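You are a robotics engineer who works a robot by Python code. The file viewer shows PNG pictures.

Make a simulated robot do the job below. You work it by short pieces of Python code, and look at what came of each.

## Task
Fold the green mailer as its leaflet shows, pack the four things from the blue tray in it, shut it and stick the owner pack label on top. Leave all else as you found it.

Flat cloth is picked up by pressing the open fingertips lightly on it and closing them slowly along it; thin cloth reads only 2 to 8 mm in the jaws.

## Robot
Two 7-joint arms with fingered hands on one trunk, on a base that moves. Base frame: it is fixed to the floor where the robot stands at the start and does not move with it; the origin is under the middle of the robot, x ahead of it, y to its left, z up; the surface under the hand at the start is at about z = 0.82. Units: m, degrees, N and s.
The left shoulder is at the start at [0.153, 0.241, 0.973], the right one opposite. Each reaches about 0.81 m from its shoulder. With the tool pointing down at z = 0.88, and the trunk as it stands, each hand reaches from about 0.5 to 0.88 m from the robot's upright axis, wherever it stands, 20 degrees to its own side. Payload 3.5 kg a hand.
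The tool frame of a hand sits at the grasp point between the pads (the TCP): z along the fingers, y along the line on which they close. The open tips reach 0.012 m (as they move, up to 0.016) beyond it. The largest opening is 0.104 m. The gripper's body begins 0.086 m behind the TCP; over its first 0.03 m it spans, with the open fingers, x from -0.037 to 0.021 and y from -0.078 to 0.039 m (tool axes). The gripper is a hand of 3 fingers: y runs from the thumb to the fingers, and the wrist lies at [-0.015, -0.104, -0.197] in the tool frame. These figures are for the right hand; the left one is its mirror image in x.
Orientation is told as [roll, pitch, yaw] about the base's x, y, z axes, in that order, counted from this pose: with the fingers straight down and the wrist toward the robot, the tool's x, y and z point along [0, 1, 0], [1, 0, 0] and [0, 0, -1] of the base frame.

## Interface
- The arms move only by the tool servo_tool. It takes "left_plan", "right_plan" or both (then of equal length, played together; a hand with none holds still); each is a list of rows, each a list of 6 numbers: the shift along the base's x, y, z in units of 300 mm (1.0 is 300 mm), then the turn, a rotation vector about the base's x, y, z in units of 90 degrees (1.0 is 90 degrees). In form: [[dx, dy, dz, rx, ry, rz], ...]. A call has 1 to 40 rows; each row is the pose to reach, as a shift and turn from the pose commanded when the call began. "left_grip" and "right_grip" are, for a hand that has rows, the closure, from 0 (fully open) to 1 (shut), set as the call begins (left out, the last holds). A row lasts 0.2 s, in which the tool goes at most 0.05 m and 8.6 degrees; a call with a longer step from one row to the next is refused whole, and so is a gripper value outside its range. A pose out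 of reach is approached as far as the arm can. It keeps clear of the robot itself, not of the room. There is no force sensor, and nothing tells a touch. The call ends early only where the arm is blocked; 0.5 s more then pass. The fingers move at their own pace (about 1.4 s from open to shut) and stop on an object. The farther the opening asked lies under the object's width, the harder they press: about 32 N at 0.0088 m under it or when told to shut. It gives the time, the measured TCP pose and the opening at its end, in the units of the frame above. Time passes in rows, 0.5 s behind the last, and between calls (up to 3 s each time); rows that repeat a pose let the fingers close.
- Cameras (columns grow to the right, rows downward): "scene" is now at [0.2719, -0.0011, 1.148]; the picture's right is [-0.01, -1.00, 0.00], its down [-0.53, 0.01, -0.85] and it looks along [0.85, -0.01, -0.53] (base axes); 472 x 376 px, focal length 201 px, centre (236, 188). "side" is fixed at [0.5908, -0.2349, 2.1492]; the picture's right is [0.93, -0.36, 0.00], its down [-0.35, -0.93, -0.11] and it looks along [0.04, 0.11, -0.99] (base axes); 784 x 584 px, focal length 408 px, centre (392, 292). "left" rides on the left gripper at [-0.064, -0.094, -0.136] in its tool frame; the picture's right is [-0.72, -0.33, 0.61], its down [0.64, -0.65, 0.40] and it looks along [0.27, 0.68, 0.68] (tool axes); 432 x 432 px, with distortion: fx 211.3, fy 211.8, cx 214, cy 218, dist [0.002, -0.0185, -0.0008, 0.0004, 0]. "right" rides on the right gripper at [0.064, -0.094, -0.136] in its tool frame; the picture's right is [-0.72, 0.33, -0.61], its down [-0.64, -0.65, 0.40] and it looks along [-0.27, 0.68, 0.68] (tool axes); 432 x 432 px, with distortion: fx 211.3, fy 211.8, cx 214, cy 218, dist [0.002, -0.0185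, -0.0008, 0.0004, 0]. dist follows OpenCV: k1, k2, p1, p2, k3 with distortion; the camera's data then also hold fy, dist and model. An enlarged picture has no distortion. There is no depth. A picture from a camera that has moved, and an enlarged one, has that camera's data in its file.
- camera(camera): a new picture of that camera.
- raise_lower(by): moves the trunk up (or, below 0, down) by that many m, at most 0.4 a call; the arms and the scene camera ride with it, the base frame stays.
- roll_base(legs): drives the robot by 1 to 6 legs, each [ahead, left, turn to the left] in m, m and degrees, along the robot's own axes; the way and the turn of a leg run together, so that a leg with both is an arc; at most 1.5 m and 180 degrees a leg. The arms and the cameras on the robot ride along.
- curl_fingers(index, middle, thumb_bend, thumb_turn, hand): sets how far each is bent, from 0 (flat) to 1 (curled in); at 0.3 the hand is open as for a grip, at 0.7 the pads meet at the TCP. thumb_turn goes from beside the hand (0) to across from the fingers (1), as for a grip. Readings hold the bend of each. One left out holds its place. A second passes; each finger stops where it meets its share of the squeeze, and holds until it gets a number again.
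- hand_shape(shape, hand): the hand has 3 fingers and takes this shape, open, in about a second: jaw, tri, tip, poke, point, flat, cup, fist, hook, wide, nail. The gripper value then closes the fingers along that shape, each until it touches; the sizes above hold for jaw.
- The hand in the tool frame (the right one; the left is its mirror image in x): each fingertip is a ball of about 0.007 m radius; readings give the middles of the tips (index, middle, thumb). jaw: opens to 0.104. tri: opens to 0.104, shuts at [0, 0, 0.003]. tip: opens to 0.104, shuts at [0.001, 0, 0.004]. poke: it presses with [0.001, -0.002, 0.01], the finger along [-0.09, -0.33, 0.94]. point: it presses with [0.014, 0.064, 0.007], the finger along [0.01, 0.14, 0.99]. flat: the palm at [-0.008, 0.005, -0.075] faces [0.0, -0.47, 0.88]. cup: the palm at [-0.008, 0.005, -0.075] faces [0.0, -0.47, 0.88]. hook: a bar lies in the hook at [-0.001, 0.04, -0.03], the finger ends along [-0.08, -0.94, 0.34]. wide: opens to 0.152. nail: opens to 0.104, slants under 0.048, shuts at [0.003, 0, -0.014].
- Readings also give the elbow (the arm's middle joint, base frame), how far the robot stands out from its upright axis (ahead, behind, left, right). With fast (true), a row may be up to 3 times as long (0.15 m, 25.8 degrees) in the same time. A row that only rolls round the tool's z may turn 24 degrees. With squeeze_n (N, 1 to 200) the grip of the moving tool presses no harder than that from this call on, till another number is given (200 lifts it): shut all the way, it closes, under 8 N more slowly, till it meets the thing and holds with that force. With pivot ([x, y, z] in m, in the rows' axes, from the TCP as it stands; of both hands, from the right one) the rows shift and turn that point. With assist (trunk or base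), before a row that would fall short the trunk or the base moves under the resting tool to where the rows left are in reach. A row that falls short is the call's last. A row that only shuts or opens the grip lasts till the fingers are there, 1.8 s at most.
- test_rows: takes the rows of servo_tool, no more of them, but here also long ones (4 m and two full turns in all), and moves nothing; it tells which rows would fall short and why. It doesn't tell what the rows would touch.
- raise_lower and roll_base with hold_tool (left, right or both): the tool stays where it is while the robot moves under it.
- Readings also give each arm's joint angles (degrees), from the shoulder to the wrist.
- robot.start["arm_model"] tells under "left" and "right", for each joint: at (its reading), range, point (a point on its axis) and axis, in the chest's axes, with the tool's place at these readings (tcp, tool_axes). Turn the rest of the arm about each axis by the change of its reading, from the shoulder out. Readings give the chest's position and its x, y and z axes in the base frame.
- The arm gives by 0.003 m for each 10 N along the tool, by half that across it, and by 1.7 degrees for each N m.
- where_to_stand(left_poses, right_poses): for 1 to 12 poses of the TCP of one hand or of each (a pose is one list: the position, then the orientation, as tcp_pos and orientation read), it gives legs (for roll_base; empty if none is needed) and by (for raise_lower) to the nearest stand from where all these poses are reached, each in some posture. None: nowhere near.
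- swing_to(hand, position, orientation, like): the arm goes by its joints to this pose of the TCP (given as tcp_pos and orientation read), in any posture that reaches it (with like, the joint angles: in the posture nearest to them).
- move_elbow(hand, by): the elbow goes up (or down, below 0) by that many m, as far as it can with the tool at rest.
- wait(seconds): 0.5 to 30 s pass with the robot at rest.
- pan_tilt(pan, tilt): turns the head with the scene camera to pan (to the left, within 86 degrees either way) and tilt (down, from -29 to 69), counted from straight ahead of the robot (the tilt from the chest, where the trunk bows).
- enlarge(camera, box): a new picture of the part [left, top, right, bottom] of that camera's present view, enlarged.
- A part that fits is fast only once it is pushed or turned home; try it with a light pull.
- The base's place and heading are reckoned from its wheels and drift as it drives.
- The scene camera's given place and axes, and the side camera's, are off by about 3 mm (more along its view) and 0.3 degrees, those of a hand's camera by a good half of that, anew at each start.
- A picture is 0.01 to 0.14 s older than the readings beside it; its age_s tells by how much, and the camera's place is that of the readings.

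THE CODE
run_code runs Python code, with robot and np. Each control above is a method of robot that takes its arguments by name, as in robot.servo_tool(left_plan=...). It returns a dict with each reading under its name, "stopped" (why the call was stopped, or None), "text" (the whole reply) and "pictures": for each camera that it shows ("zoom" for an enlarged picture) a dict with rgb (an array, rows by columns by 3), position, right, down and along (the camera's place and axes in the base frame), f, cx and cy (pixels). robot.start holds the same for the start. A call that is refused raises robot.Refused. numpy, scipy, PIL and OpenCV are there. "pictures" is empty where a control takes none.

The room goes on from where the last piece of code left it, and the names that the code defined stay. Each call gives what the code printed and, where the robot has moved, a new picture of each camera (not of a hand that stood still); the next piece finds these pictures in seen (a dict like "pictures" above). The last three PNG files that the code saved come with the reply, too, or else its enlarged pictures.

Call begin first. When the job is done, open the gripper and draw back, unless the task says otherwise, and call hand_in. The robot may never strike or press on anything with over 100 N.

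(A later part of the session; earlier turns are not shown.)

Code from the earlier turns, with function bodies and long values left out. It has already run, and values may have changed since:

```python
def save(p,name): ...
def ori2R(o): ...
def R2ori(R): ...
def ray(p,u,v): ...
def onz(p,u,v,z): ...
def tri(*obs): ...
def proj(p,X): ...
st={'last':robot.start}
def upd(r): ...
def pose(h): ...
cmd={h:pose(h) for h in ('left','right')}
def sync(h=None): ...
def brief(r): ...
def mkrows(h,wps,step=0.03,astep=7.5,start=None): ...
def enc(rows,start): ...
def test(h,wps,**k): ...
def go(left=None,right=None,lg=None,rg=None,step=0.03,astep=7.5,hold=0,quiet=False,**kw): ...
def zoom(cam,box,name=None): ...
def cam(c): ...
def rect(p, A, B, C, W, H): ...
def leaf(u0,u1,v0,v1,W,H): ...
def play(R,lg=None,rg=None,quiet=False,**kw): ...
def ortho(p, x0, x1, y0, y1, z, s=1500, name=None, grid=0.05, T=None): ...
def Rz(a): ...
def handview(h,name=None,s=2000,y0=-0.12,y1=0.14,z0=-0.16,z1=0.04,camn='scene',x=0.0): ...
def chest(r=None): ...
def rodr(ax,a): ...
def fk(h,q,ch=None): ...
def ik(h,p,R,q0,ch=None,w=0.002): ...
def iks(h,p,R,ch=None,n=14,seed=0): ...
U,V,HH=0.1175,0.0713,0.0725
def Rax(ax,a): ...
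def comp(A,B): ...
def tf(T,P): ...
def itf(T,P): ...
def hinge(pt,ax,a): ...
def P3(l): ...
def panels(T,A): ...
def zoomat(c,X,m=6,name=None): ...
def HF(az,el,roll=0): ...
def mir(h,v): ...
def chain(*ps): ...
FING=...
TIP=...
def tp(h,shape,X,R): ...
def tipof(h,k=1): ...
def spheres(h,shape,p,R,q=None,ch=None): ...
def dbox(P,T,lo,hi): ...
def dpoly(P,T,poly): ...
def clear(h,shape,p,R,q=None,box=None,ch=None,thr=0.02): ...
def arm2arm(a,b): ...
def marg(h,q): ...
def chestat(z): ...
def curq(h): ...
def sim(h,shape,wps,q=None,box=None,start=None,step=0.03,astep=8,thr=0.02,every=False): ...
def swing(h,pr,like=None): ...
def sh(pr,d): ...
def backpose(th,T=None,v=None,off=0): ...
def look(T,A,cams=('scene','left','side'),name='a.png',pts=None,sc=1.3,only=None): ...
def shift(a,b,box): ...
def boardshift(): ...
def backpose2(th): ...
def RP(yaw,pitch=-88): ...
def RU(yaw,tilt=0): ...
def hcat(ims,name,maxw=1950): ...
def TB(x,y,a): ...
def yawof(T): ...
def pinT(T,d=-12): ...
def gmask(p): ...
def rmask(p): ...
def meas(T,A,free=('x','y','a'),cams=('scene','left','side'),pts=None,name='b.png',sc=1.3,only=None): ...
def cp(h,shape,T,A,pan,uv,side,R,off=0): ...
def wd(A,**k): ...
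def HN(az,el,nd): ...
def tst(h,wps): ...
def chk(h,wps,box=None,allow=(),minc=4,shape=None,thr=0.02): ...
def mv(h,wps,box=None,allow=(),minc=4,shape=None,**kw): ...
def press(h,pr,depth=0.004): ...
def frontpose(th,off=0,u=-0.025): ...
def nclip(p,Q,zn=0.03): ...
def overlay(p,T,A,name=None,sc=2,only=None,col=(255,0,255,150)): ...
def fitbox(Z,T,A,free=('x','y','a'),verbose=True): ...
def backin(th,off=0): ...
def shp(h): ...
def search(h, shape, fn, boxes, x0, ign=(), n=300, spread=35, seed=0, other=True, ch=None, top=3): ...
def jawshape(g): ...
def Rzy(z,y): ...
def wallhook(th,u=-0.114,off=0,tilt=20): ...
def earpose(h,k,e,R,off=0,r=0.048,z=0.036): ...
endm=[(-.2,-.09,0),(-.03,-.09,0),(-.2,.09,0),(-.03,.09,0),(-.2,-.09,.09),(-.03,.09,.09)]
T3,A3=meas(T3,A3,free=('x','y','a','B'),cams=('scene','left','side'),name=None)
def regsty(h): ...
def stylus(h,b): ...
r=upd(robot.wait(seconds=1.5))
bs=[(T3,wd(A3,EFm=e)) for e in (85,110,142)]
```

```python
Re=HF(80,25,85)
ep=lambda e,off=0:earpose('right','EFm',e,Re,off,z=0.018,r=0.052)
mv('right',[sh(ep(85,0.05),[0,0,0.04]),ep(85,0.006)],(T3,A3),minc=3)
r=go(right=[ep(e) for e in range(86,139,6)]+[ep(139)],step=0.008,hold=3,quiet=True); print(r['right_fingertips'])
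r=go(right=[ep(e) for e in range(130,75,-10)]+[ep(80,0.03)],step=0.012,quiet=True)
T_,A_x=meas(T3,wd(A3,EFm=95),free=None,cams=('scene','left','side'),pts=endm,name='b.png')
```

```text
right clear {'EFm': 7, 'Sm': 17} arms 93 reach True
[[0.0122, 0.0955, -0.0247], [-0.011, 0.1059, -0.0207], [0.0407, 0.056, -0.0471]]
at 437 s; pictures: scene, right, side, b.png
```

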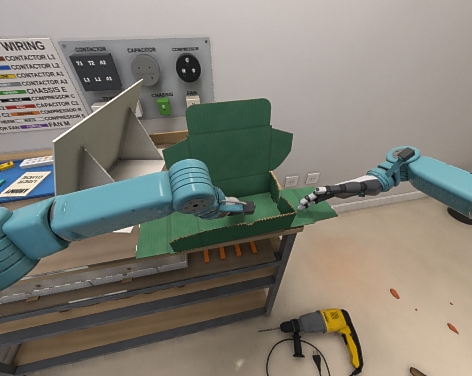

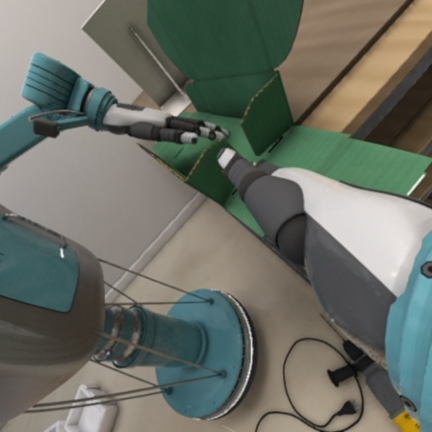

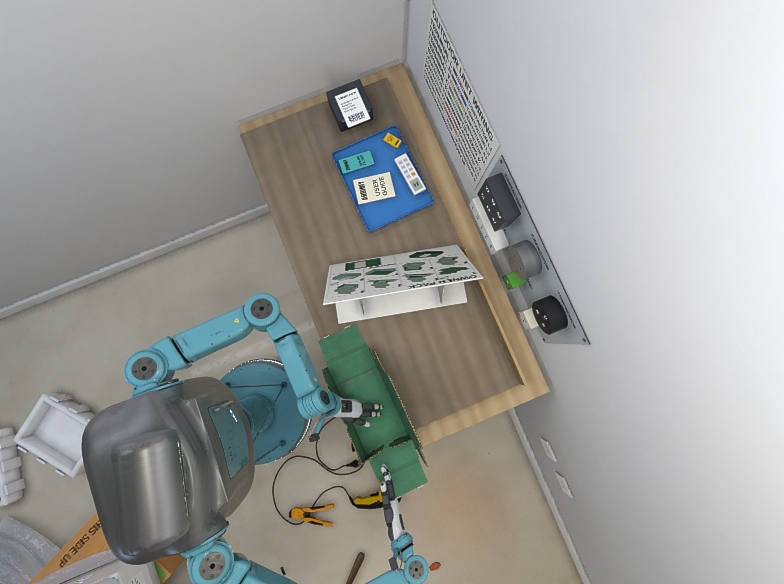

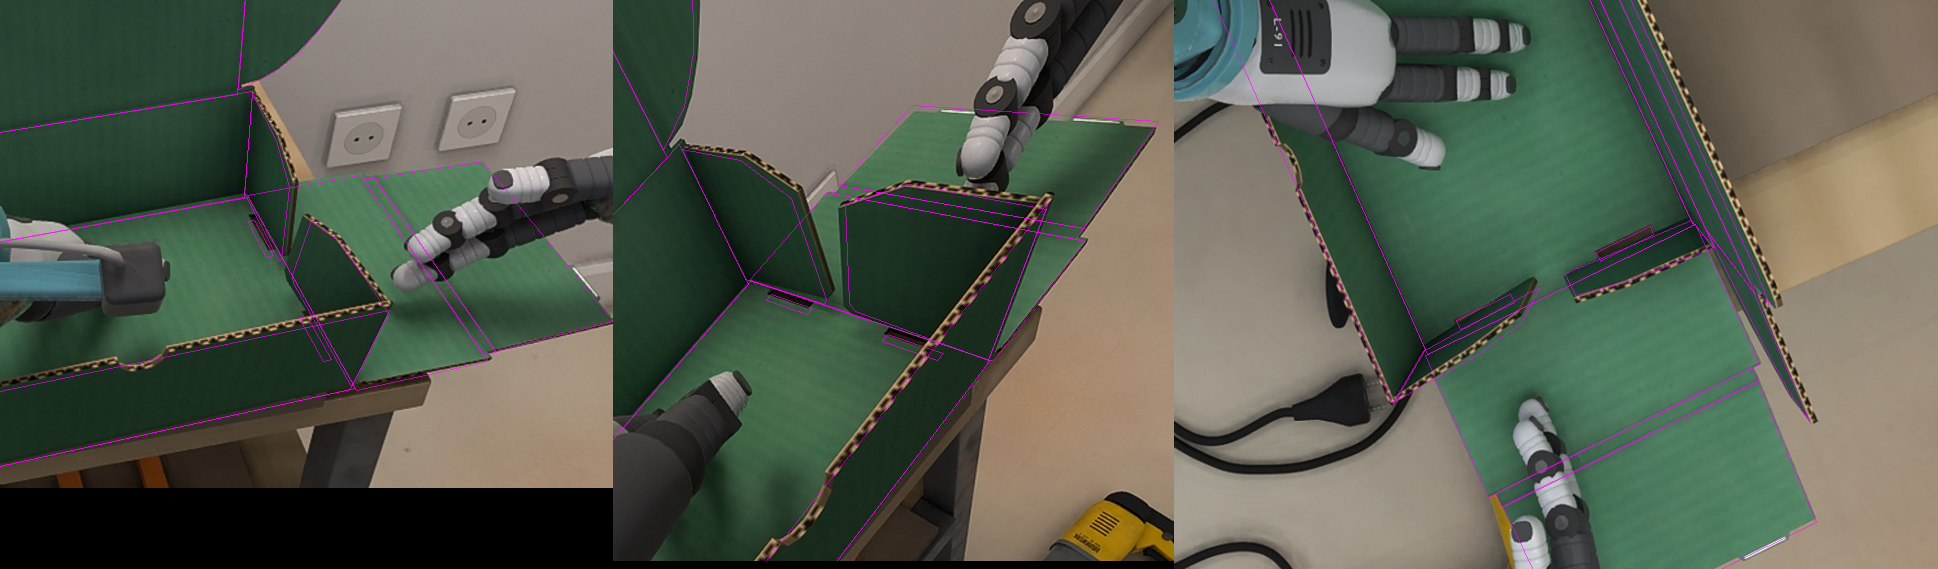

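```python
A3['EFm']=97.
mv('left',[sh(cmd['left'],[0,0,0.03]),sh(cmd['left'],[-0.03,0.03,0.12]),tp('left','flat',[0.34,-0.27,1.0],HF(-45,35,-20))],(T3,A3),allow=('base','board'))
hpR=cp('right','flat',T3,{},'base',(-0.01,-0.01),1,HN(40,55,[-0.8,0,-0.5]),-0.0005)
mv('right',[sh(cmd['right'],[0,0,0.08]),sh(hpR,[-0.02,-0.03,0.12]),sh(hpR,[0,0,0.015])],(T3,A3))
press('right',hpR,0.009)
T3,A3=meas(T3,A3,free=('x','y','a','B'),cams=('scene','left','side'),name='b.png')
for par in [(-68,25,-85),(-60,25,-85),(-68,15,-85),(-50,25,-85)]:
    R=HF(*par); q=curq('left')
    for e in (0,70,138):
        pr=earpose('left','EFp',e,R,z=0.02,r=0.052); q,er=ik('left',*pr,q); print(par,e,q.round(0),round(er,2),clear('left','flat',*pr,q,box=(T3,wd(A3,EFp=e)),thr=0.03))
```

```text
left hand would fall short: row 12 (row 12: joint 4 at its end (1 is at the shoulder); short by 0.013 m and 1.0 degrees; the last pose is in reach with the trunk moved by -0.1 m; with assist the robot looks for a place from which the rows are in reach)
left clear {'board': 7, 'base': 5} arms 124 reach False
Traceback (most recent call last):
  File "code74", line 3, in <module>
    mv('left',[sh(cmd['left'],[0,0,0.03]),sh(cmd['left'],[-0.03,0.03,0.12]),tp('left','flat',[0.34,-0.27,1.0],HF(-45,35,-20))],(T3,A3),allow=('base','board'))
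    ~~^^^^^^^^^^^^^^^^^^^^^^^^^^^^^^^^^^^^^^^^^^^^^^^^^^^^^^^^^^^^^^^^^^^^^^^^^^^^^^^^^^^^^^^^^^^^^^^^^^^^^^^^^^^^^^^^^^^^^^^^^^^^^^^^^^^^^^^^^^^^^^^^^^^^^^^^
  File "code52", line 19, in mv
    chk(h,wps,box,allow,minc,shape); kw.setdefault('quiet',True); return go(**{h:wps},**kw)
    ~~~^^^^^^^^^^^^^^^^^^^^^^^^^^^^
  File "code52", line 17, in chk
    if bad or not ok or aa<3: raise RuntimeError('check failed %s'%bad)
                              ^^^^^^^^^^^^^^^^^^^^^^^^^^^^^^^^^^^^^^^^^
RuntimeError: check failed {}
at 437 s; pictures: scene, side
```

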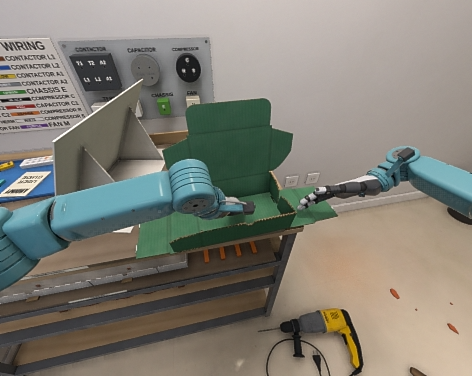

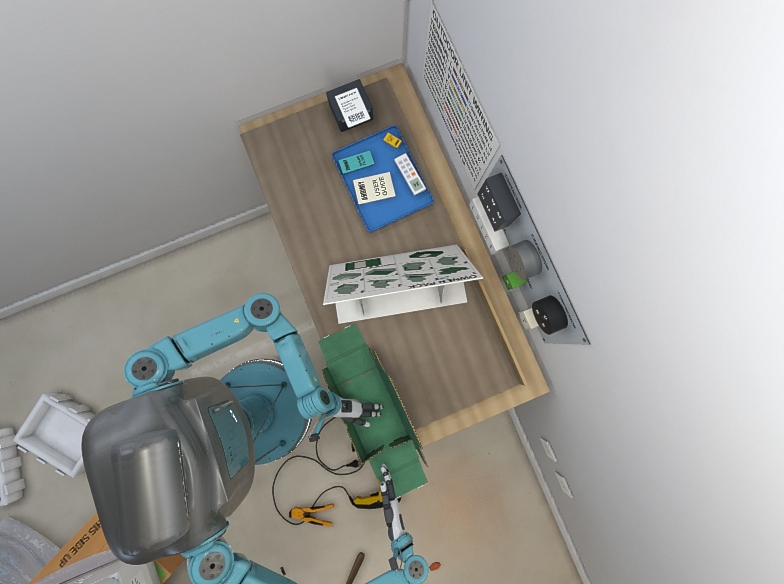

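```python
mv('left',[sh(cmd['left'],[0,0,0.03]),sh(cmd['left'],[-0.03,0.03,0.11]),tp('left','flat',[0.39,-0.27,0.97],HF(-55,30,-40))],(T3,A3),allow=('base','board'))
hpR=cp('right','flat',T3,{},'base',(-0.01,-0.01),1,HN(40,55,[-0.8,0,-0.5]),-0.0005)
mv('right',[sh(cmd['right'],[0,0,0.08]),sh(hpR,[-0.02,-0.03,0.12]),sh(hpR,[0,0,0.015])],(T3,A3))
press('right',hpR,0.009)
T3,A3=meas(T3,A3,free=('x','y','a','B'),cams=('scene','left','side'),name='b.png')
for par in [(-68,25,-85),(-60,25,-85),(-68,15,-85),(-50,25,-85)]:
    R=HF(*par); q=curq('left')
    for e in (0,70,138):
        pr=earpose('left','EFp',e,R,z=0.02,r=0.052); q,er=ik('left',*pr,q); print(par,e,q.round(0),round(er,2),clear('left','flat',*pr,q,box=(T3,wd(A3,EFp=e)),thr=0.03))
```

```text
left clear {'board': 7, 'base': 5} arms 124 reach True
right clear {'board': 17, 'base': 15} arms 135 reach True
right err [ 0.0007 -0.0015  0.0056] 1.7
right pressed: tip [ 0.4645 -0.4323  0.84  ] rot err 1.7
fit {'x': 0.4553, 'y': -0.4211, 'a': 94.2, 'B': 83.5} cost 0.0193
(-68, 25, -85) 0 [ 48.  64. -54. 118. 124. -48.  24.] 0.0 {'board': 23, 'EFp': 0, 'Sp': 13, 'Rp': 22, 'Ip': 25}
(-68, 25, -85) 70 [ 57.  54. -56. 107. 121. -53.  28.] 0.0 {'board': 20, 'base': 27, 'EFp': -1, 'Sp': 18}
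(-68, 25, -85) 138 [ 60.  47. -61. 108. 113. -48.  37.] 0.0 {'board': 20, 'base': 18, 'F': 29, 'EFp': 0, 'Sp': 30}
(-60, 25, -85) 0 [ 48.  68. -58. 126. 118. -36.  33.] 0.0 {'board': 23, 'EFp': 0, 'Sp': 13, 'Rp': 23, 'Ip': 26}
(-60, 25, -85) 70 [ 56.  58. -60. 115. 115. -41.  38.] 0.0 {'board': 20, 'base': 27, 'EFp': -1, 'Sp': 18}
(-60, 25, -85) 138 [ 61.  50. -65. 116. 102. -37.  51.] 0.0 {'board': 20, 'base': 18, 'F': 25, 'EFp': -1}
(-68, 15, -85) 0 [ 34.  61. -44. 113. 132. -50.   8.] 0.0 {'board': 23, 'EFp': 0, 'Sp': 13, 'Rp': 20, 'Ip': 22}
(-68, 15, -85) 70 [ 45.  52. -47. 103. 128. -54.  13.] 0.0 {'board': 20, 'base': 27, 'EFp': 0, 'Sp': 18, 'Rp': 30}
(-68, 15, -85) 138 [ 49.  45. -53. 105. 120. -48.  20.] 0.0 {'board': 20, 'base': 18, 'F': 25, 'EFp': 0, 'Sp': 26}
(-50, 25, -85) 0 [ 51.  71. -66. 134.  95. -21.  58.] 0.0 {'board': 23, 'EFp': -1, 'Sp': 13, 'Rp': 24, 'Ip': 28}
(-50, 25, -85) 70 [ 58.  61. -66. 124.  95. -27.  61.] 0.0 {'board': 20, 'base': 27, 'EFp': -2, 'Sp': 18}
(-50, 25, -85) 138 [ 57.  50. -65. 124.  73. -32.  81.] 0.0 {'board': 20, 'base': 18, 'F': 17, 'EFp': -1}
at 445 s; pictures: scene, right, left, side, b.png
```

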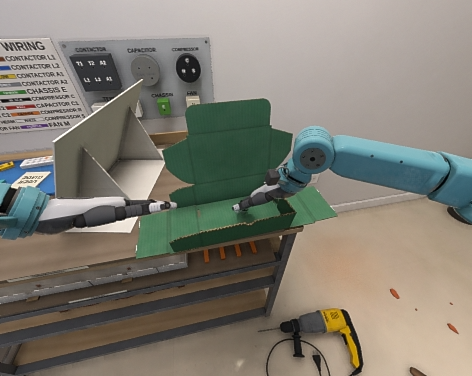

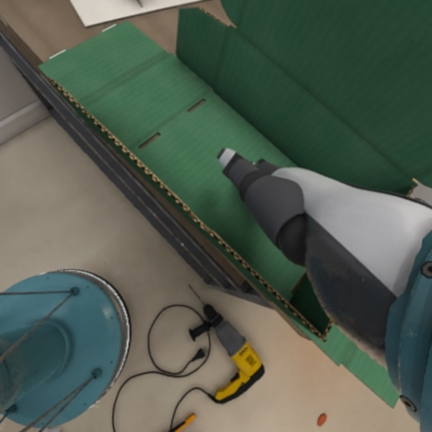

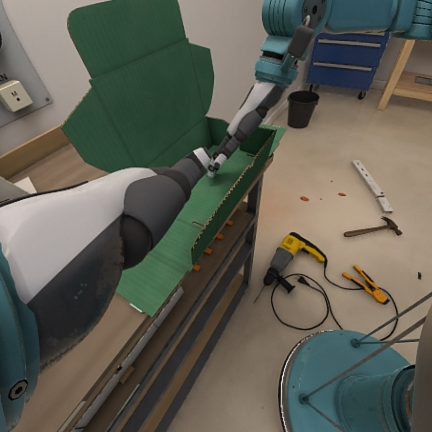

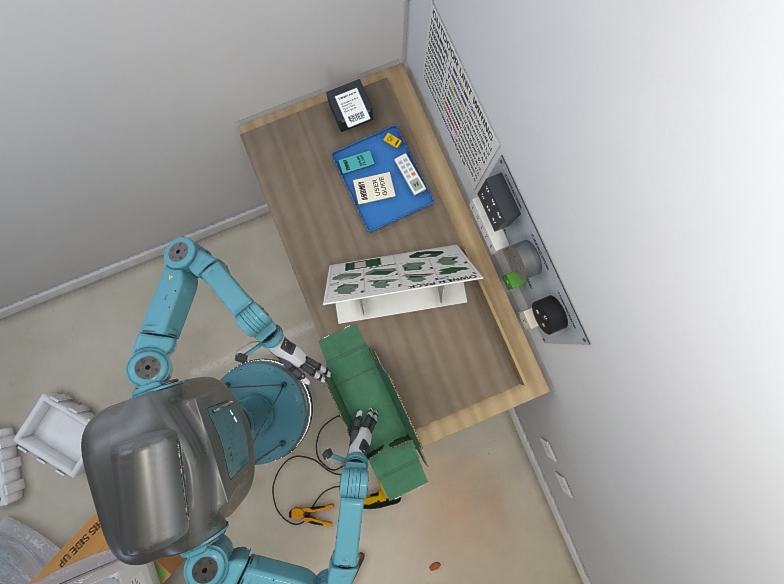

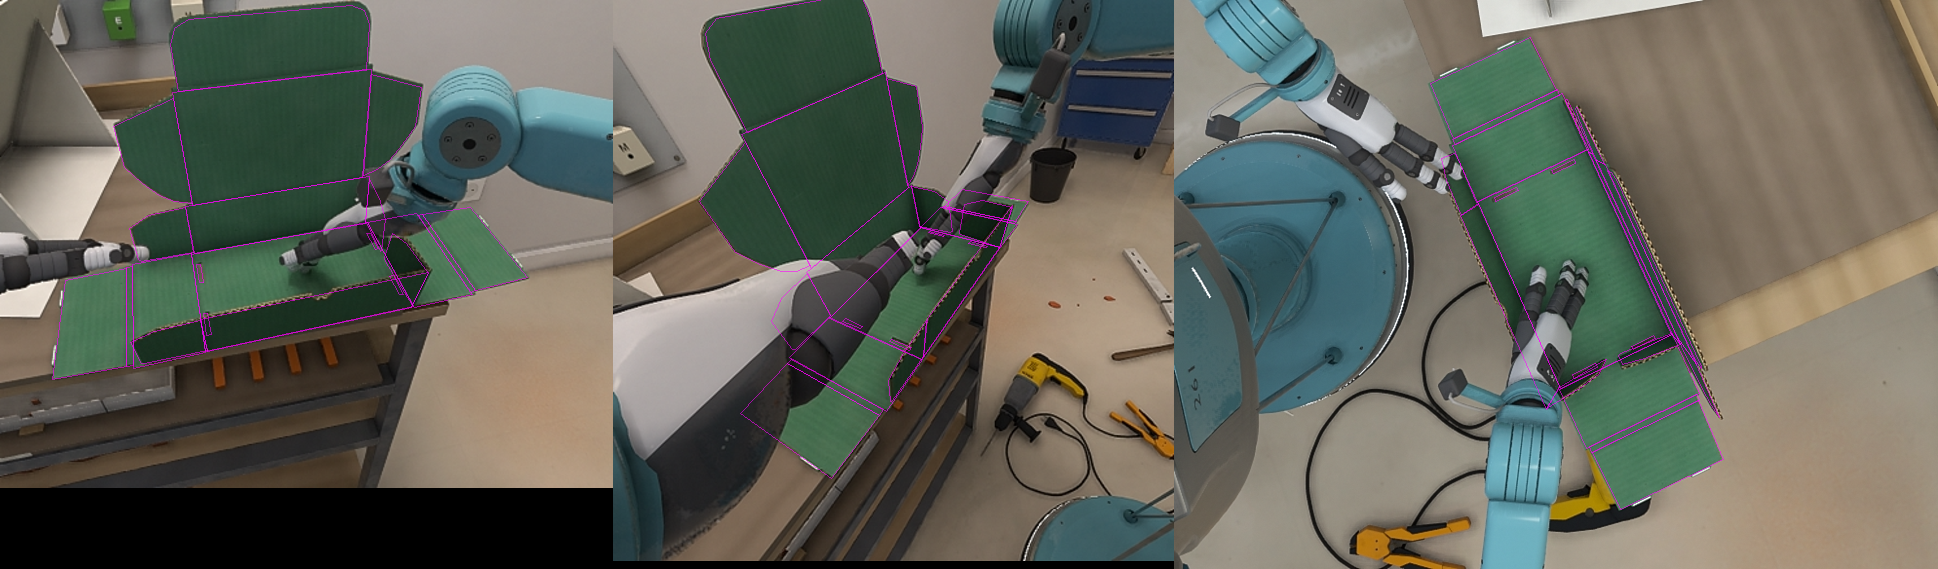

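```python
Re=HF(-68,22,-85)
ep=lambda e,off=0:earpose('left','EFp',e,Re,off,z=np.interp(e,[0,70,100],[0.035,0.03,0.018]),r=0.05)
mv('left',[sh(ep(0,0.03),[0,0.0,0.08]),ep(0,0.007)],(T3,A3),minc=3)
print(tst('left',[ep(e) for e in range(0,139,6)]))
r=go(left=[ep(e) for e in range(0,139,6)],step=0.008,hold=3,quiet=True); print(r['left_fingertips'],r['left_elbow'])
r=go(left=[ep(e) for e in range(130,75,-10)]+[ep(80,0.03)],step=0.012,quiet=True)
endp=[(-a,b,c) for a,b,c in endm]
T_,A_x=meas(T3,wd(A3,EFp=95),free=None,cams=('scene','right','side'),pts=endp,name='b.png')
A3['EFp']=95.
for b,tipb in ((0.1,(0.0087,0.0836,-0.0105)),(0.26,(0.0066,0.065,0)),(0.41,(0.0056,0.0392,0.0079))):
    n='tmp'; TIP[n]=np.array(tipb); tt=TIP[n]*1000
    FING[n]=chain((-11,38,-80,10),(-11,33,-30,9),(-10,5,-32,8),(-10,-4,-47,7.5))+chain((8,33,-78,10),(tt[0],tt[1],tt[2],7.5))+chain((6,-25,-90,16),(5,-42,-52,12),(6,-18,-24,9),(7.5,-2,-40,7.5))
    es=(0,45,90,132); bs=[(T3,wd(A3,EBp=e)) for e in es]; print(b)
    o=search('left',n,lambda R:[cp('left',n,*bb,'EBp',(0.168,-V-0.036),-1,R) for bb in bs],bs,[-35,10,-20],spread=45,n=500,other=True,top=3)
```

```text
left clear {'EFp': 7} arms 144 reach True
left err [-0.0039 -0.0005 -0.0011] 0.2
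True
[[-0.0118, 0.0966, -0.0247], [0.0111, 0.1059, -0.0205], [-0.0409, 0.0572, -0.0468]] [0.168, 0.119, 0.9675]
0.1
(np.float64(0.1), array([-18.,  46., -12.]), 19, array([102.,  13., -83.,  67., 102., -92.,  54.]))
(np.float64(0.09), array([-18.,  53.,   3.]), 17, array([101.,  12., -83.,  63., 106., -92.,  68.]))
(np.float64(0.02), array([-19.,  41., -13.]), 24, array([100.,  18., -82.,  76.,  98., -87.,  57.]))
0.26
(np.float64(0.11), array([-16.,  36.,   7.]), 30, array([ 99.,  18., -82.,  83.,  88., -83.,  81.]))
(np.float64(0.1), array([-80.,   8., -10.]), 35, array([ 63.,  46., -76., 104., 116.,  -9.,  34.]))
(np.float64(0.08), array([-79.,  30.,  -4.]), 31, array([ 68.,  45., -72., 110.,  73., -26., 101.]))
0.41
(np.float64(0.11), array([-74.,  35.,   9.]), 29, array([ 57.,  38., -56., 111.,  54., -45., 116.]))
(np.float64(0.11), array([-18.,  18.,   1.]), 34, array([ 91.,  23., -77.,  96.,  66., -80.,  81.]))
(np.float64(0.09), array([-69.,   3.,  -9.]), 39, array([ 64.,  44., -71., 102.,  83., -17.,  57.]))
at 456 s; pictures: scene, left, side, b.png
```

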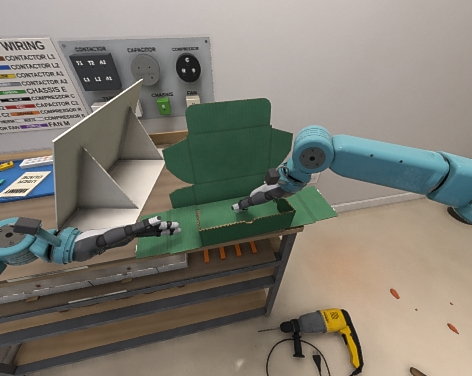

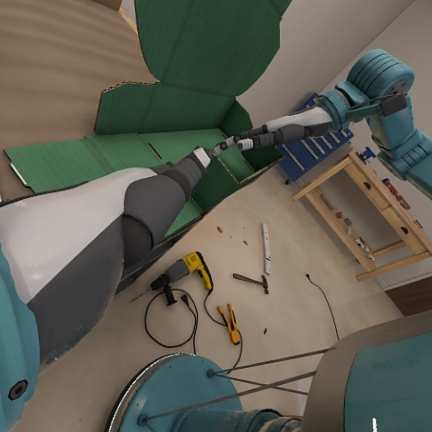

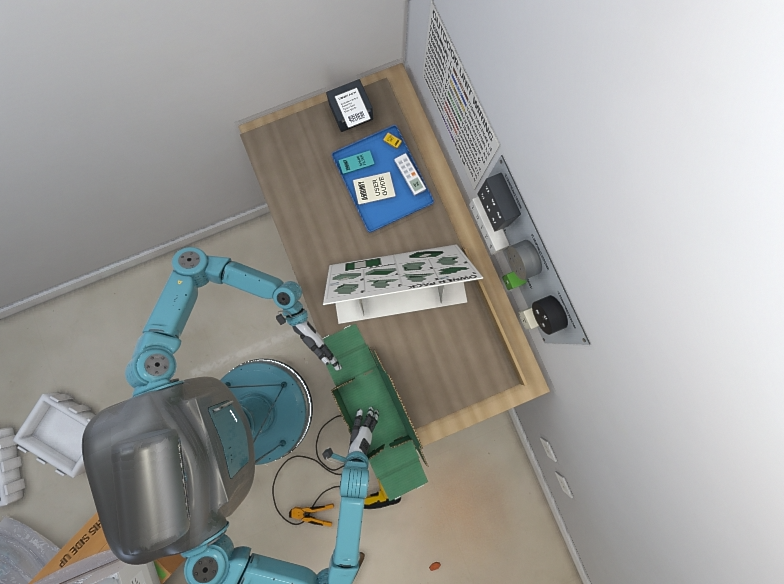

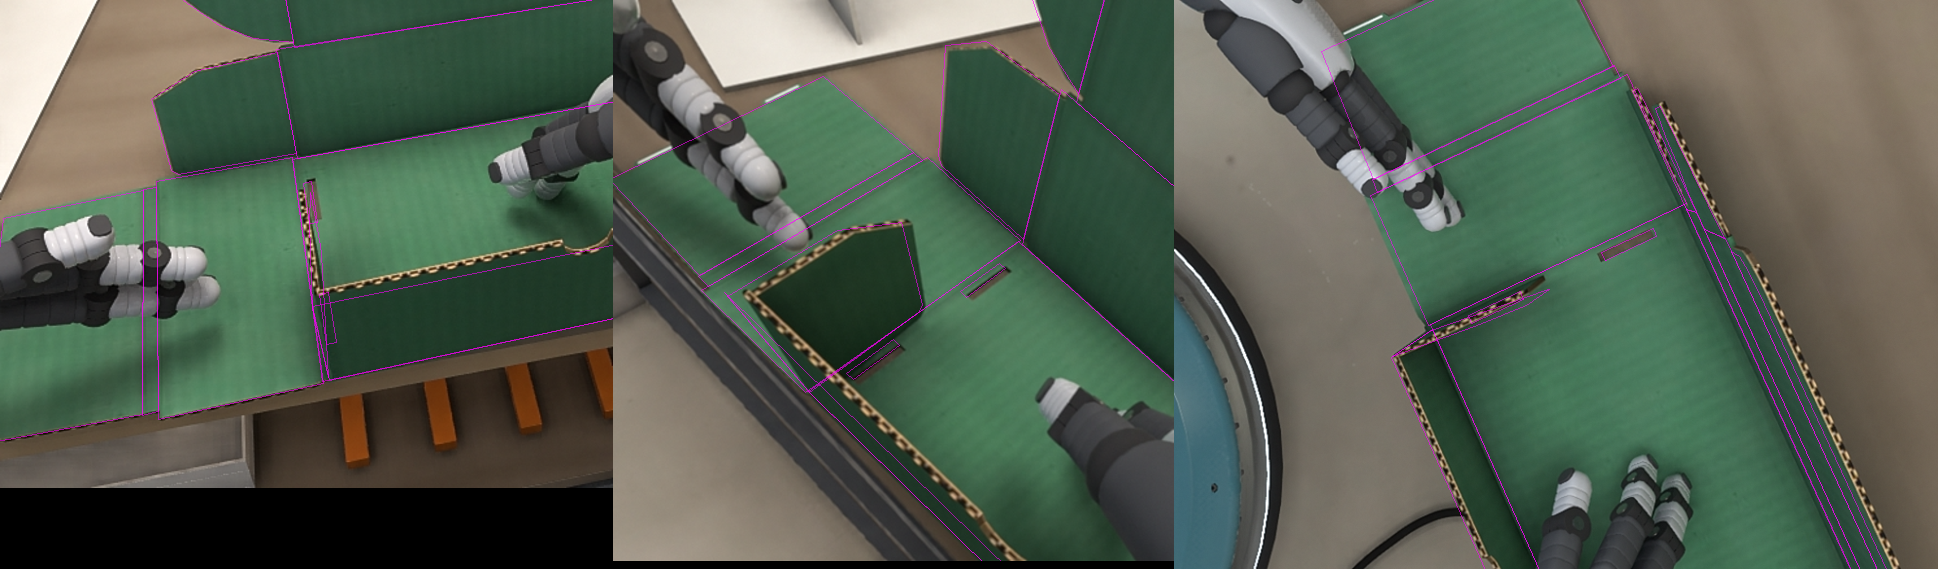

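```python
A3['F']=83.5
r=go(left=[ep(85,0.004)]+[ep(e) for e in range(90,145,6)],step=0.01,hold=3,quiet=True)
r=go(left=[ep(e) for e in range(134,75,-10)]+[ep(80,0.03)],step=0.012,quiet=True)
mv('left',[sh(cmd['left'],[0.0,0.0,0.09])],(T3,A3))
stylus('left',0.26); sL='styleft'
for o_ in [(-16,36,7),(-18,28,0),(-22,25,-10),(-80,8,-10),(-50,10,-15),(-35,18,-10)]:
    R=ori2R(o_); q=curq('left')
    for e in (0,45,90,132):
        pr=earpose('left','EBp',e,R,r=0.054); q,er=ik('left',*pr,q); print(o_,e,marg('left',q),round(er,2),clear('left',sL,*pr,q,box=(T3,wd(A3,EBp=e)),thr=0.03))
```

```text
left clear {} arms 128 reach True
[0.27, 0.93, 1.0, 1.0] [[-0.0069, 0.0638, -0.0005], [0.0097, -0.0034, -0.0469], [-0.0064, -0.0019, -0.0406]]
(-16, 36, 7) 0 31 0.0 {'board': 28, 'leaflet': -11, 'EBp': 0, 'Sp': 28, 'Dp': 10}
(-16, 36, 7) 45 31 0.0 {'leaflet': 11, 'EBp': 0, 'Dp': 15}
(-16, 36, 7) 90 31 0.0 {'EFp': 26, 'EBp': 0}
(-16, 36, 7) 132 31 0.0 {'L': 24, 'EFp': 22, 'EBp': 0, 'Dp': 24}
(-18, 28, 0) 0 35 0.0 {'board': 28, 'leaflet': -10, 'EBp': -1, 'Sp': 28, 'Dp': 12}
(-18, 28, 0) 45 35 0.0 {'leaflet': 21, 'EBp': 0, 'Dp': 24}
(-18, 28, 0) 90 34 0.0 {'EFp': 26, 'EBp': 0}
(-18, 28, 0) 132 34 0.0 {'EFp': 17, 'EBp': 0, 'Dp': 30}
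(-22, 25, -10) 0 39 0.0 {'board': 28, 'leaflet': -26, 'EBp': -1, 'Sp': 28, 'Dp': 18}
(-22, 25, -10) 45 39 0.0 {'leaflet': 5, 'EBp': 0, 'Dp': 26}
(-22, 25, -10) 90 39 0.0 {'EFp': 26, 'EBp': 0}
(-22, 25, -10) 132 39 0.0 {'EFp': 14, 'EBp': 0, 'Dp': 26}
(-80, 8, -10) 0 36 0.0 {'board': 18, 'leaflet': 30, 'leafbase': 14, 'EBp': -2, 'Sp': 22, 'Rp': 19, 'Ip': 17}
(-80, 8, -10) 45 39 0.0 {'board': 23, 'leafbase': 26, 'EBp': 0, 'Sp': 22, 'Rp': 21, 'Ip': 21}
(-80, 8, -10) 90 37 0.0 {'board': 26, 'EFp': 26, 'EBp': 0, 'Sp': 24, 'Rp': 28, 'Ip': 28}
(-80, 8, -10) 132 39 0.0 {'board': 24, 'base': 24, 'F': 27, 'EFp': 6, 'EBp': 0, 'Sp': 23, 'Rp': 30, 'Ip': 22}
(-50, 10, -15) 0 51 0.0 {'board': 28, 'leaflet': -17, 'EBp': -2, 'Sp': 28}
(-50, 10, -15) 45 39 0.0 {'leaflet': 22, 'EBp': 0}
(-50, 10, -15) 90 34 0.0 {'EFp': 26, 'EBp': 0}
(-50, 10, -15) 132 37 0.0 {'EFp': 7, 'EBp': 0}
(-35, 18, -10) 0 50 0.0 {'board': 28, 'leaflet': -26, 'EBp': -2, 'Sp': 28}
(-35, 18, -10) 45 39 0.0 {'leaflet': 10, 'EBp': 0}
(-35, 18, -10) 90 34 0.0 {'EFp': 26, 'EBp': 0}
(-35, 18, -10) 132 39 0.0 {'EFp': 3, 'EBp': 0}
at 467 s; pictures: scene, left, side
```

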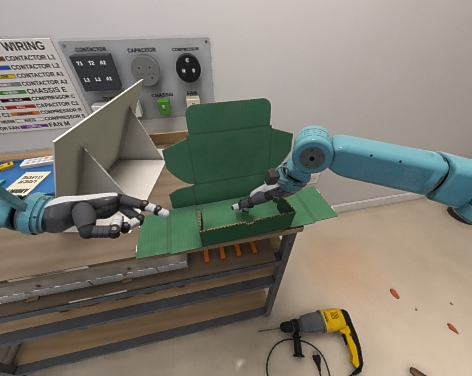

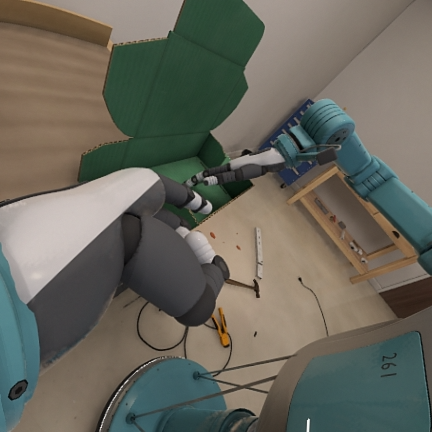

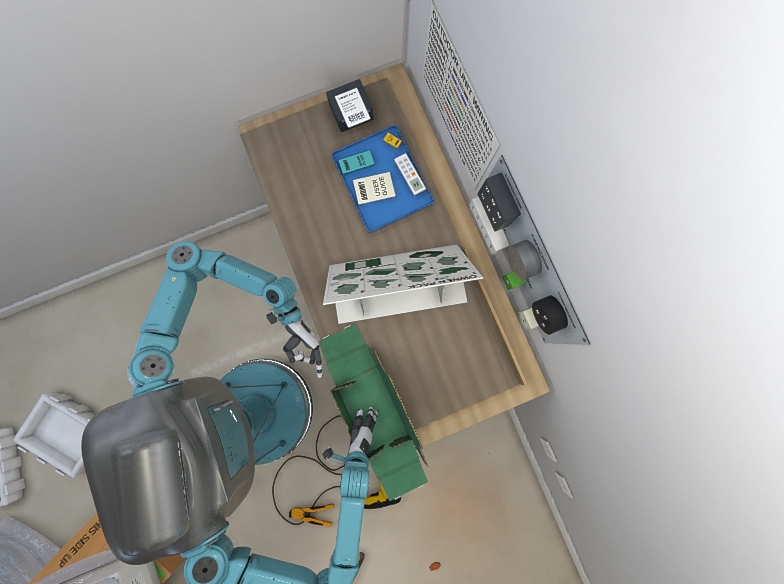

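```python
A3['EFp']=96.
def Rb_(e): return ori2R([np.interp(e,[0,45,90,135],v) for v in ([-78,-76,-55,-35],[6,10,22,30],[2,-6,-12,-10])])
ep=lambda e,off=0,r=0.052:earpose('left','EBp',e,Rb_(e),off,r=r,z=np.interp(e,[0,70,110],[0.04,0.036,0.024]))
q=curq('left')
for e in range(0,140,15):
    pr=ep(e); q,er=ik('left',*pr,q); print(e,marg('left',q),round(er,2),clear('left',sL,*pr,q,box=(T3,wd(A3,EBp=e)),thr=0.025),arm2arm(spheres('left',sL,*pr,q),spheres('right','flat',*pose('right'),curq('right'))))
w=[sh(ep(0,0.012,0.088),[-0.10,0,0.04]),sh(ep(0,0.012,0.088),[-0.05,0,0.0]),ep(0,0.012,0.086),ep(0,0.010)]
chk('left',w,(T3,A3),thr=0.03)
```

```text
0 41 0.0 {'board': 23, 'leafbase': 25, 'EBp': -6, 'Sp': 22, 'Rp': 21, 'Ip': 21} 162
15 39 0.0 {'board': 25, 'EBp': -1, 'Sp': 25, 'Rp': 23, 'Ip': 23} 161
30 38 0.0 {'EBp': 0, 'Rp': 25, 'Ip': 24} 153
45 37 0.0 {'EBp': 0} 143
60 35 0.0 {'EBp': 0} 130
75 35 0.0 {'EBp': 0} 117
90 38 0.0 {'EBp': 0} 105
105 40 0.0 {'board': 25, 'base': 23, 'EFp': 22, 'EBp': 0, 'Sp': 24} 91
120 45 0.0 {'board': 23, 'leaflet': 25, 'base': 21, 'EFp': 11, 'EBp': 0} 78
135 51 0.0 {'board': 22, 'leaflet': 21, 'base': 20, 'EFp': 8, 'EBp': 0, 'Dp': 19} 69
left clear {'board': 21, 'leafbase': 15, 'Ip': 19, 'EBp': 4, 'Rp': 20, 'Sp': 21} arms 157 reach True
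at 467 s; pictures: scene, side
```

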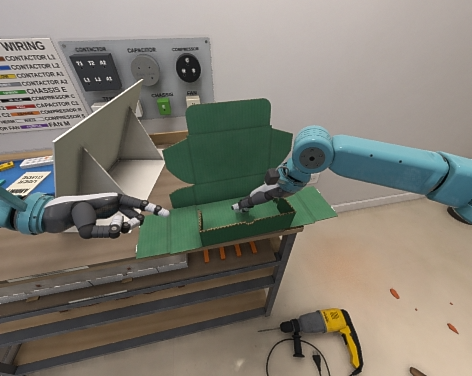

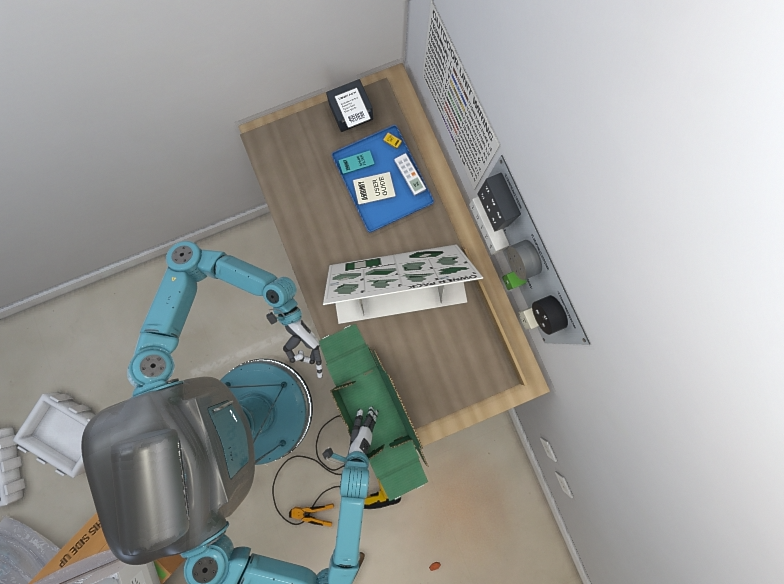

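```python
r=go(left=w,step=0.015,quiet=True); print(r['left_elbow'],clear('left',sL,*pose('left'),curq('left'),thr=0.05))
print(tst('left',[ep(e) for e in range(0,137,6)]))
r=go(left=[ep(0,0.004)]+[ep(e) for e in range(6,137,5)],step=0.008,hold=3,quiet=True); print(r['left_fingertips'])
r=go(left=[ep(e) for e in range(130,65,-10)]+[ep(70,0.01)],step=0.012,quiet=True)
T_,A_x=meas(T3,wd(A3,EBp=95),free=None,cams=('scene','right','side'),pts=endp,name='b.png')
print(boardshift())
```

```text
[0.1792, 0.1305, 1.0071] {'table': 36, 'board': 22, 'leafbase': 23}
left hand would fall short: row 19, 20, 21, 22, 23 (row 19: joint 3, 7 at its end (1 is at the shoulder); short by 0.005 m and 4.0 degrees; another posture of the arm reaches the last pose; with assist the robot looks for a place from which the rows are in reach)
False
EXTRA ['left hand out of reach, approached as far as the arm can: row 23 (row 23: joint 3, 7 at its end (1 is at the shoulder); short by 0.004 m and 3.0 degrees)']
left err [-0.0158  0.0281 -0.0051] 16.6
t=476.4 stopped=None
 left [ 0.4097 -0.2924  0.8847] [-50.8  23.2 -11.7] w=0.0671 q=[ 132.9   26.4 -147.9  104.9   19.5   12.4  168.3]
 right [ 0.367  -0.4538  0.8715] [20.3 24.9 21.3] w=0.0964 q=[ 91.   46.3 -79.5 110.3  86.3 -73.9  51.8]
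Traceback (most recent call last):
  File "code79", line 4, in <module>
    r=go(left=[ep(0,0.004)]+[ep(e) for e in range(6,137,5)],step=0.008,hold=3,quiet=True); print(r['left_fingertips'])
  File "code4", line 10, in go
    return play(R,lg,rg,quiet,**kw)
  File "code9", line 20, in play
    sync(); st['bad']=True; brief(r); raise RuntimeError('move fell short / stopped: %s'%r['stopped'])
                                      ^^^^^^^^^^^^^^^^^^^^^^^^^^^^^^^^^^^^^^^^^^^^^^^^^^^^^^^^^^^^^^^^
RuntimeError: move fell short / stopped: None
at 477 s; pictures: scene, left, side
```

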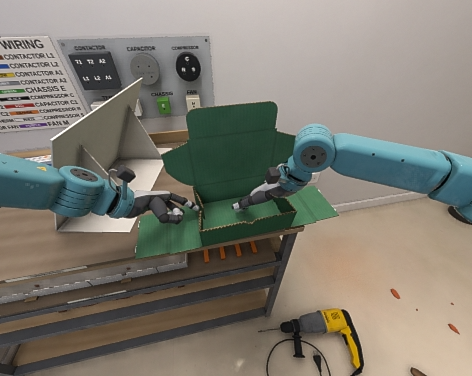

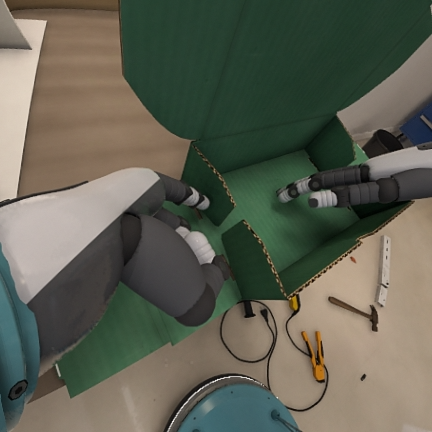

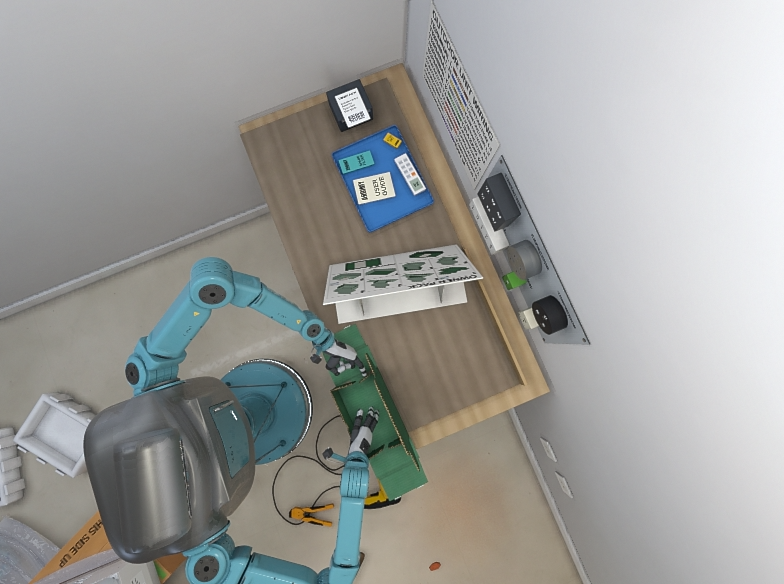

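```python
w=[ep(e) for e in (90,80,70,60,50)]+[sh(ep(50,0.0),[-0.05,0.03,0.03])]
chk('left',w,(T3,wd(A3,EBp=95)),allow=('EBp',))
r=go(left=w,step=0.01); print(r['left_elbow'])
r=upd(robot.move_elbow(hand='left',by=-0.15)); brief(r); print(r['left_elbow'])
T_,A_x=meas(T3,wd(A3,EBp=65),free=None,cams=('scene','right','side'),pts=endp,name='b.png')
```

```text
left clear {'EBp': 4} arms 105 reach True
t=479.7 stopped=None
 left [ 0.3717 -0.2246  0.9111] [-73.8  10.9  -6.8] w=0.0654 q=[  99.8   67.6 -114.2  121.3   16.1    4.8  145.9]
 right [ 0.3644 -0.4541  0.8725] [20.2 25.  21.4] w=0.0964 q=[ 91.   46.4 -79.5 110.4  86.3 -73.9  51.9]
[0.1375, 0.1794, 1.081]
t=480.5 stopped=None
 left [ 0.3717 -0.2247  0.9108] [-73.8  11.   -6.8] w=0.0654 q=[  98.3   67.8 -112.4  121.2    7.8    4.7  153.9]
 right [ 0.3643 -0.454   0.8725] [20.2 25.  21.4] w=0.0964 q=[ 91.   46.4 -79.5 110.4  86.3 -73.9  51.9]
[0.1371, 0.1773, 1.0799]
at 481 s; pictures: scene, left, side, b.png
```

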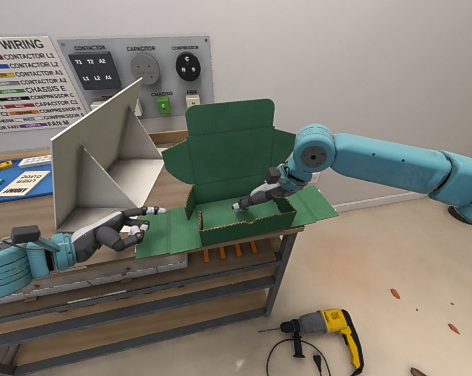

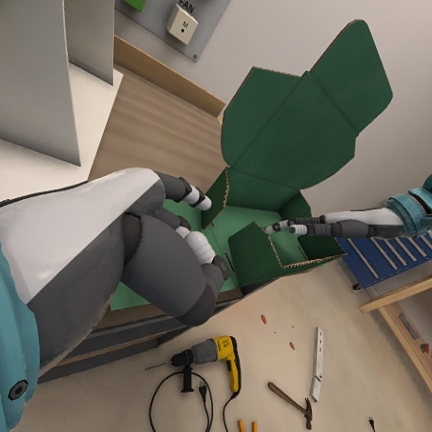

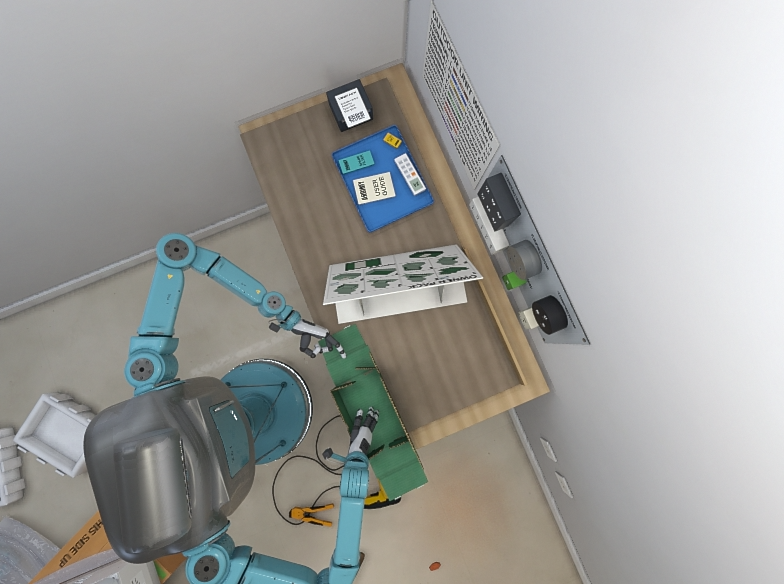

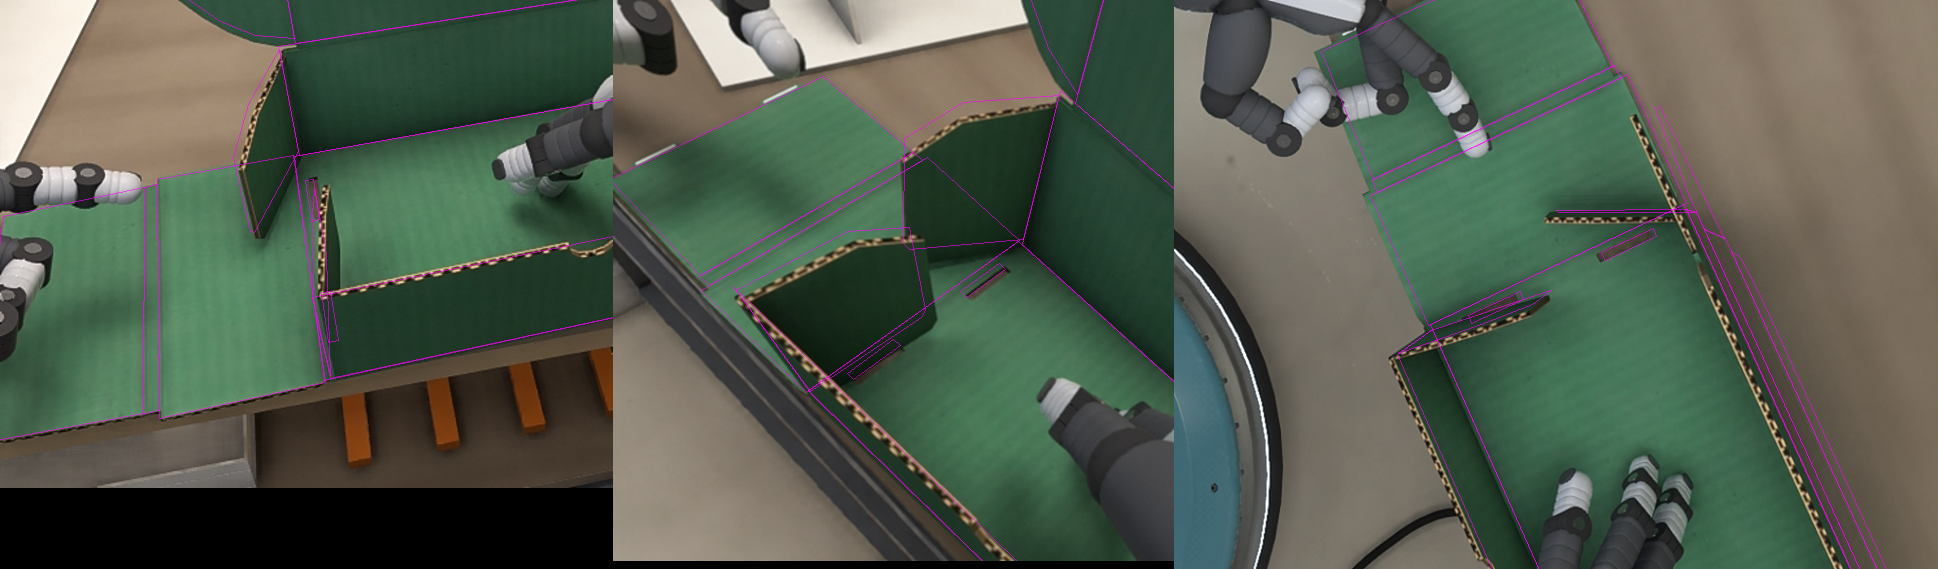

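```python
A3.update(EBp=67.,B=87.,EFp=100.)
def jchk(h,qb,box=None,shape=None,thr=0.05):
    qa=curq(h); worst={}; o='left' if h=='right' else 'right'; So=spheres(o,shp(o),*pose(o),curq(o)); aa=999
    for t in np.linspace(0,1,25):
        q=qa+(qb-qa)*t; p,R,_=fk(h,q); aa=min(aa,arm2arm(spheres(h,shape or shp(h),p,R,q),So))
        for k,v in clear(h,shape or shp(h),p,R,q,box,thr=thr).items(): worst[k]=min(worst.get(k,999),v)
    print('joint path',worst,aa); return min(list(worst.values())+[aa])
mv('left',[sh(cmd['left'],[-0.04,0.0,0.05])],(T3,A3))
r=upd(robot.hand_shape(shape='flat',hand='left')); r=upd(robot.wait(seconds=1.5))
Re=HF(-58,25,-85)
ep=lambda e,off=0:earpose('left','EBp',e,Re,off,z=0.018,r=0.052)
pre=tp('left','flat',[0.40,-0.24,0.97],Re); q,er=ik('left',*pre,np.array([60,55,-60,112,110,-40,40.])); print(q.round(0),er)
if jchk('left',q,(T3,A3))>20: swing('left',pre,like=q)
q=curq('left')
for e in (67,100,140):
    pr=ep(e); q,er=ik('left',*pr,q); print(e,q.round(0),round(er,2),clear('left','flat',*pr,q,box=(T3,wd(A3,EBp=e)),thr=0.03))
```

```text
left clear {} arms 157 reach True
[ 66.  71. -51. 125. 124. -46.  49.] 0.000331801066798945
joint path {} 166
t=486.9 stopped=None
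 left [ 0.3016 -0.2184  1.0077] [-72.3  18.4 -25.1] w=0.0000 q=[ 64.8  70.7 -50.3 125.4 124.1 -46.6  48.4]
 right [ 0.3643 -0.4541  0.8727] [20.2 25.  21.3] w=0.0964 q=[ 91.   46.4 -79.5 110.4  86.2 -73.8  51.9]
67 [ 60.  52. -58. 104. 117. -45.  35.] 0.0 {'table': 28, 'board': 14, 'base': 24, 'EBp': -3, 'Sp': 12, 'Rp': 30}
100 [ 61.  49. -61. 106. 112. -42.  41.] 0.0 {'table': 28, 'board': 14, 'base': 12, 'EFp': 20, 'EBp': 0, 'Sp': 13}
140 [ 64.  43. -64. 102. 108. -41.  44.] 0.0 {'table': 28, 'board': 14, 'base': 12, 'EFp': 23, 'EBp': 0, 'Sp': 25}
at 487 s; pictures: scene, left, side
```

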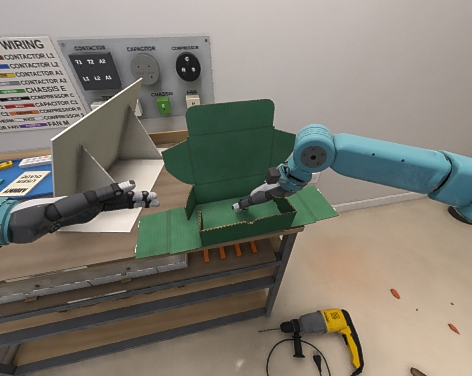

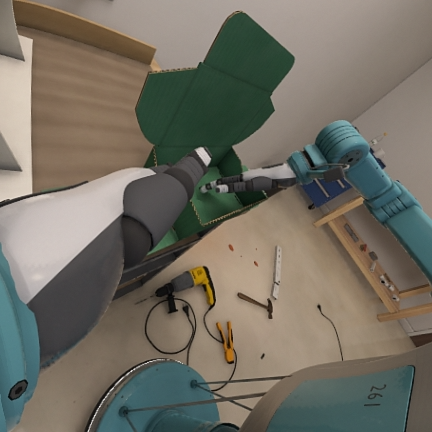

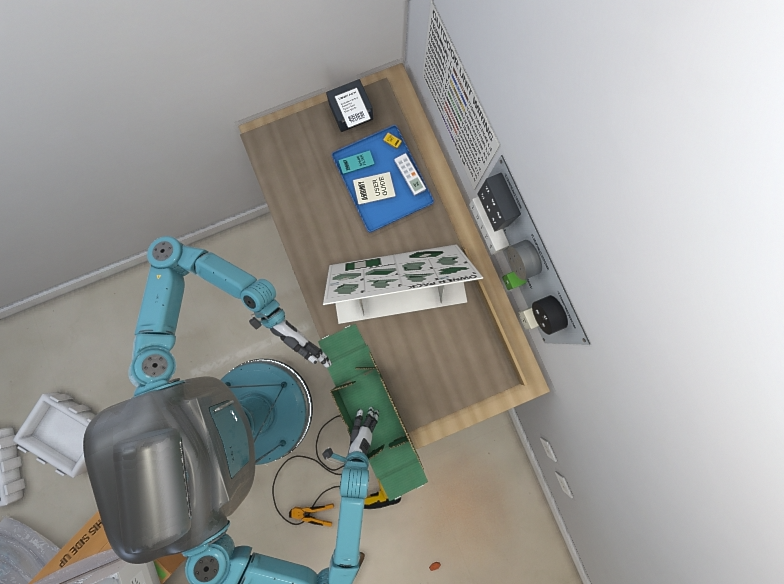

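```python
def run(h,wps,**kw):
    if not tst(h,wps): raise RuntimeError('not in reach')
    kw.setdefault('quiet',True); return go(**{h:wps},**kw)
mv('left',[sh(ep(67,0.03),[0,0,0.03]),ep(67,0.012)],(T3,A3),minc=3)
run('left',[ep(e) for e in range(67,141,6)]+[ep(141)],step=0.008,hold=3)
run('left',[ep(e) for e in range(130,75,-10)]+[ep(80,0.025)],step=0.012)
T3,A3=meas(T3,wd(A3,EBp=96),free=('x','y','a','B'),cams=('scene','right','side'),name=None)
T_,A_x=meas(T3,A3,free=None,cams=('scene','right','side'),pts=endp,name='b.png')
```

```text
left clear {'EBp': 9, 'board': 14, 'Sp': 12} arms 133 reach True
fit {'x': 0.4536, 'y': -0.4226, 'a': 94.3, 'B': 82.2} cost 0.0142
at 495 s; pictures: scene, left, side, b.png
```

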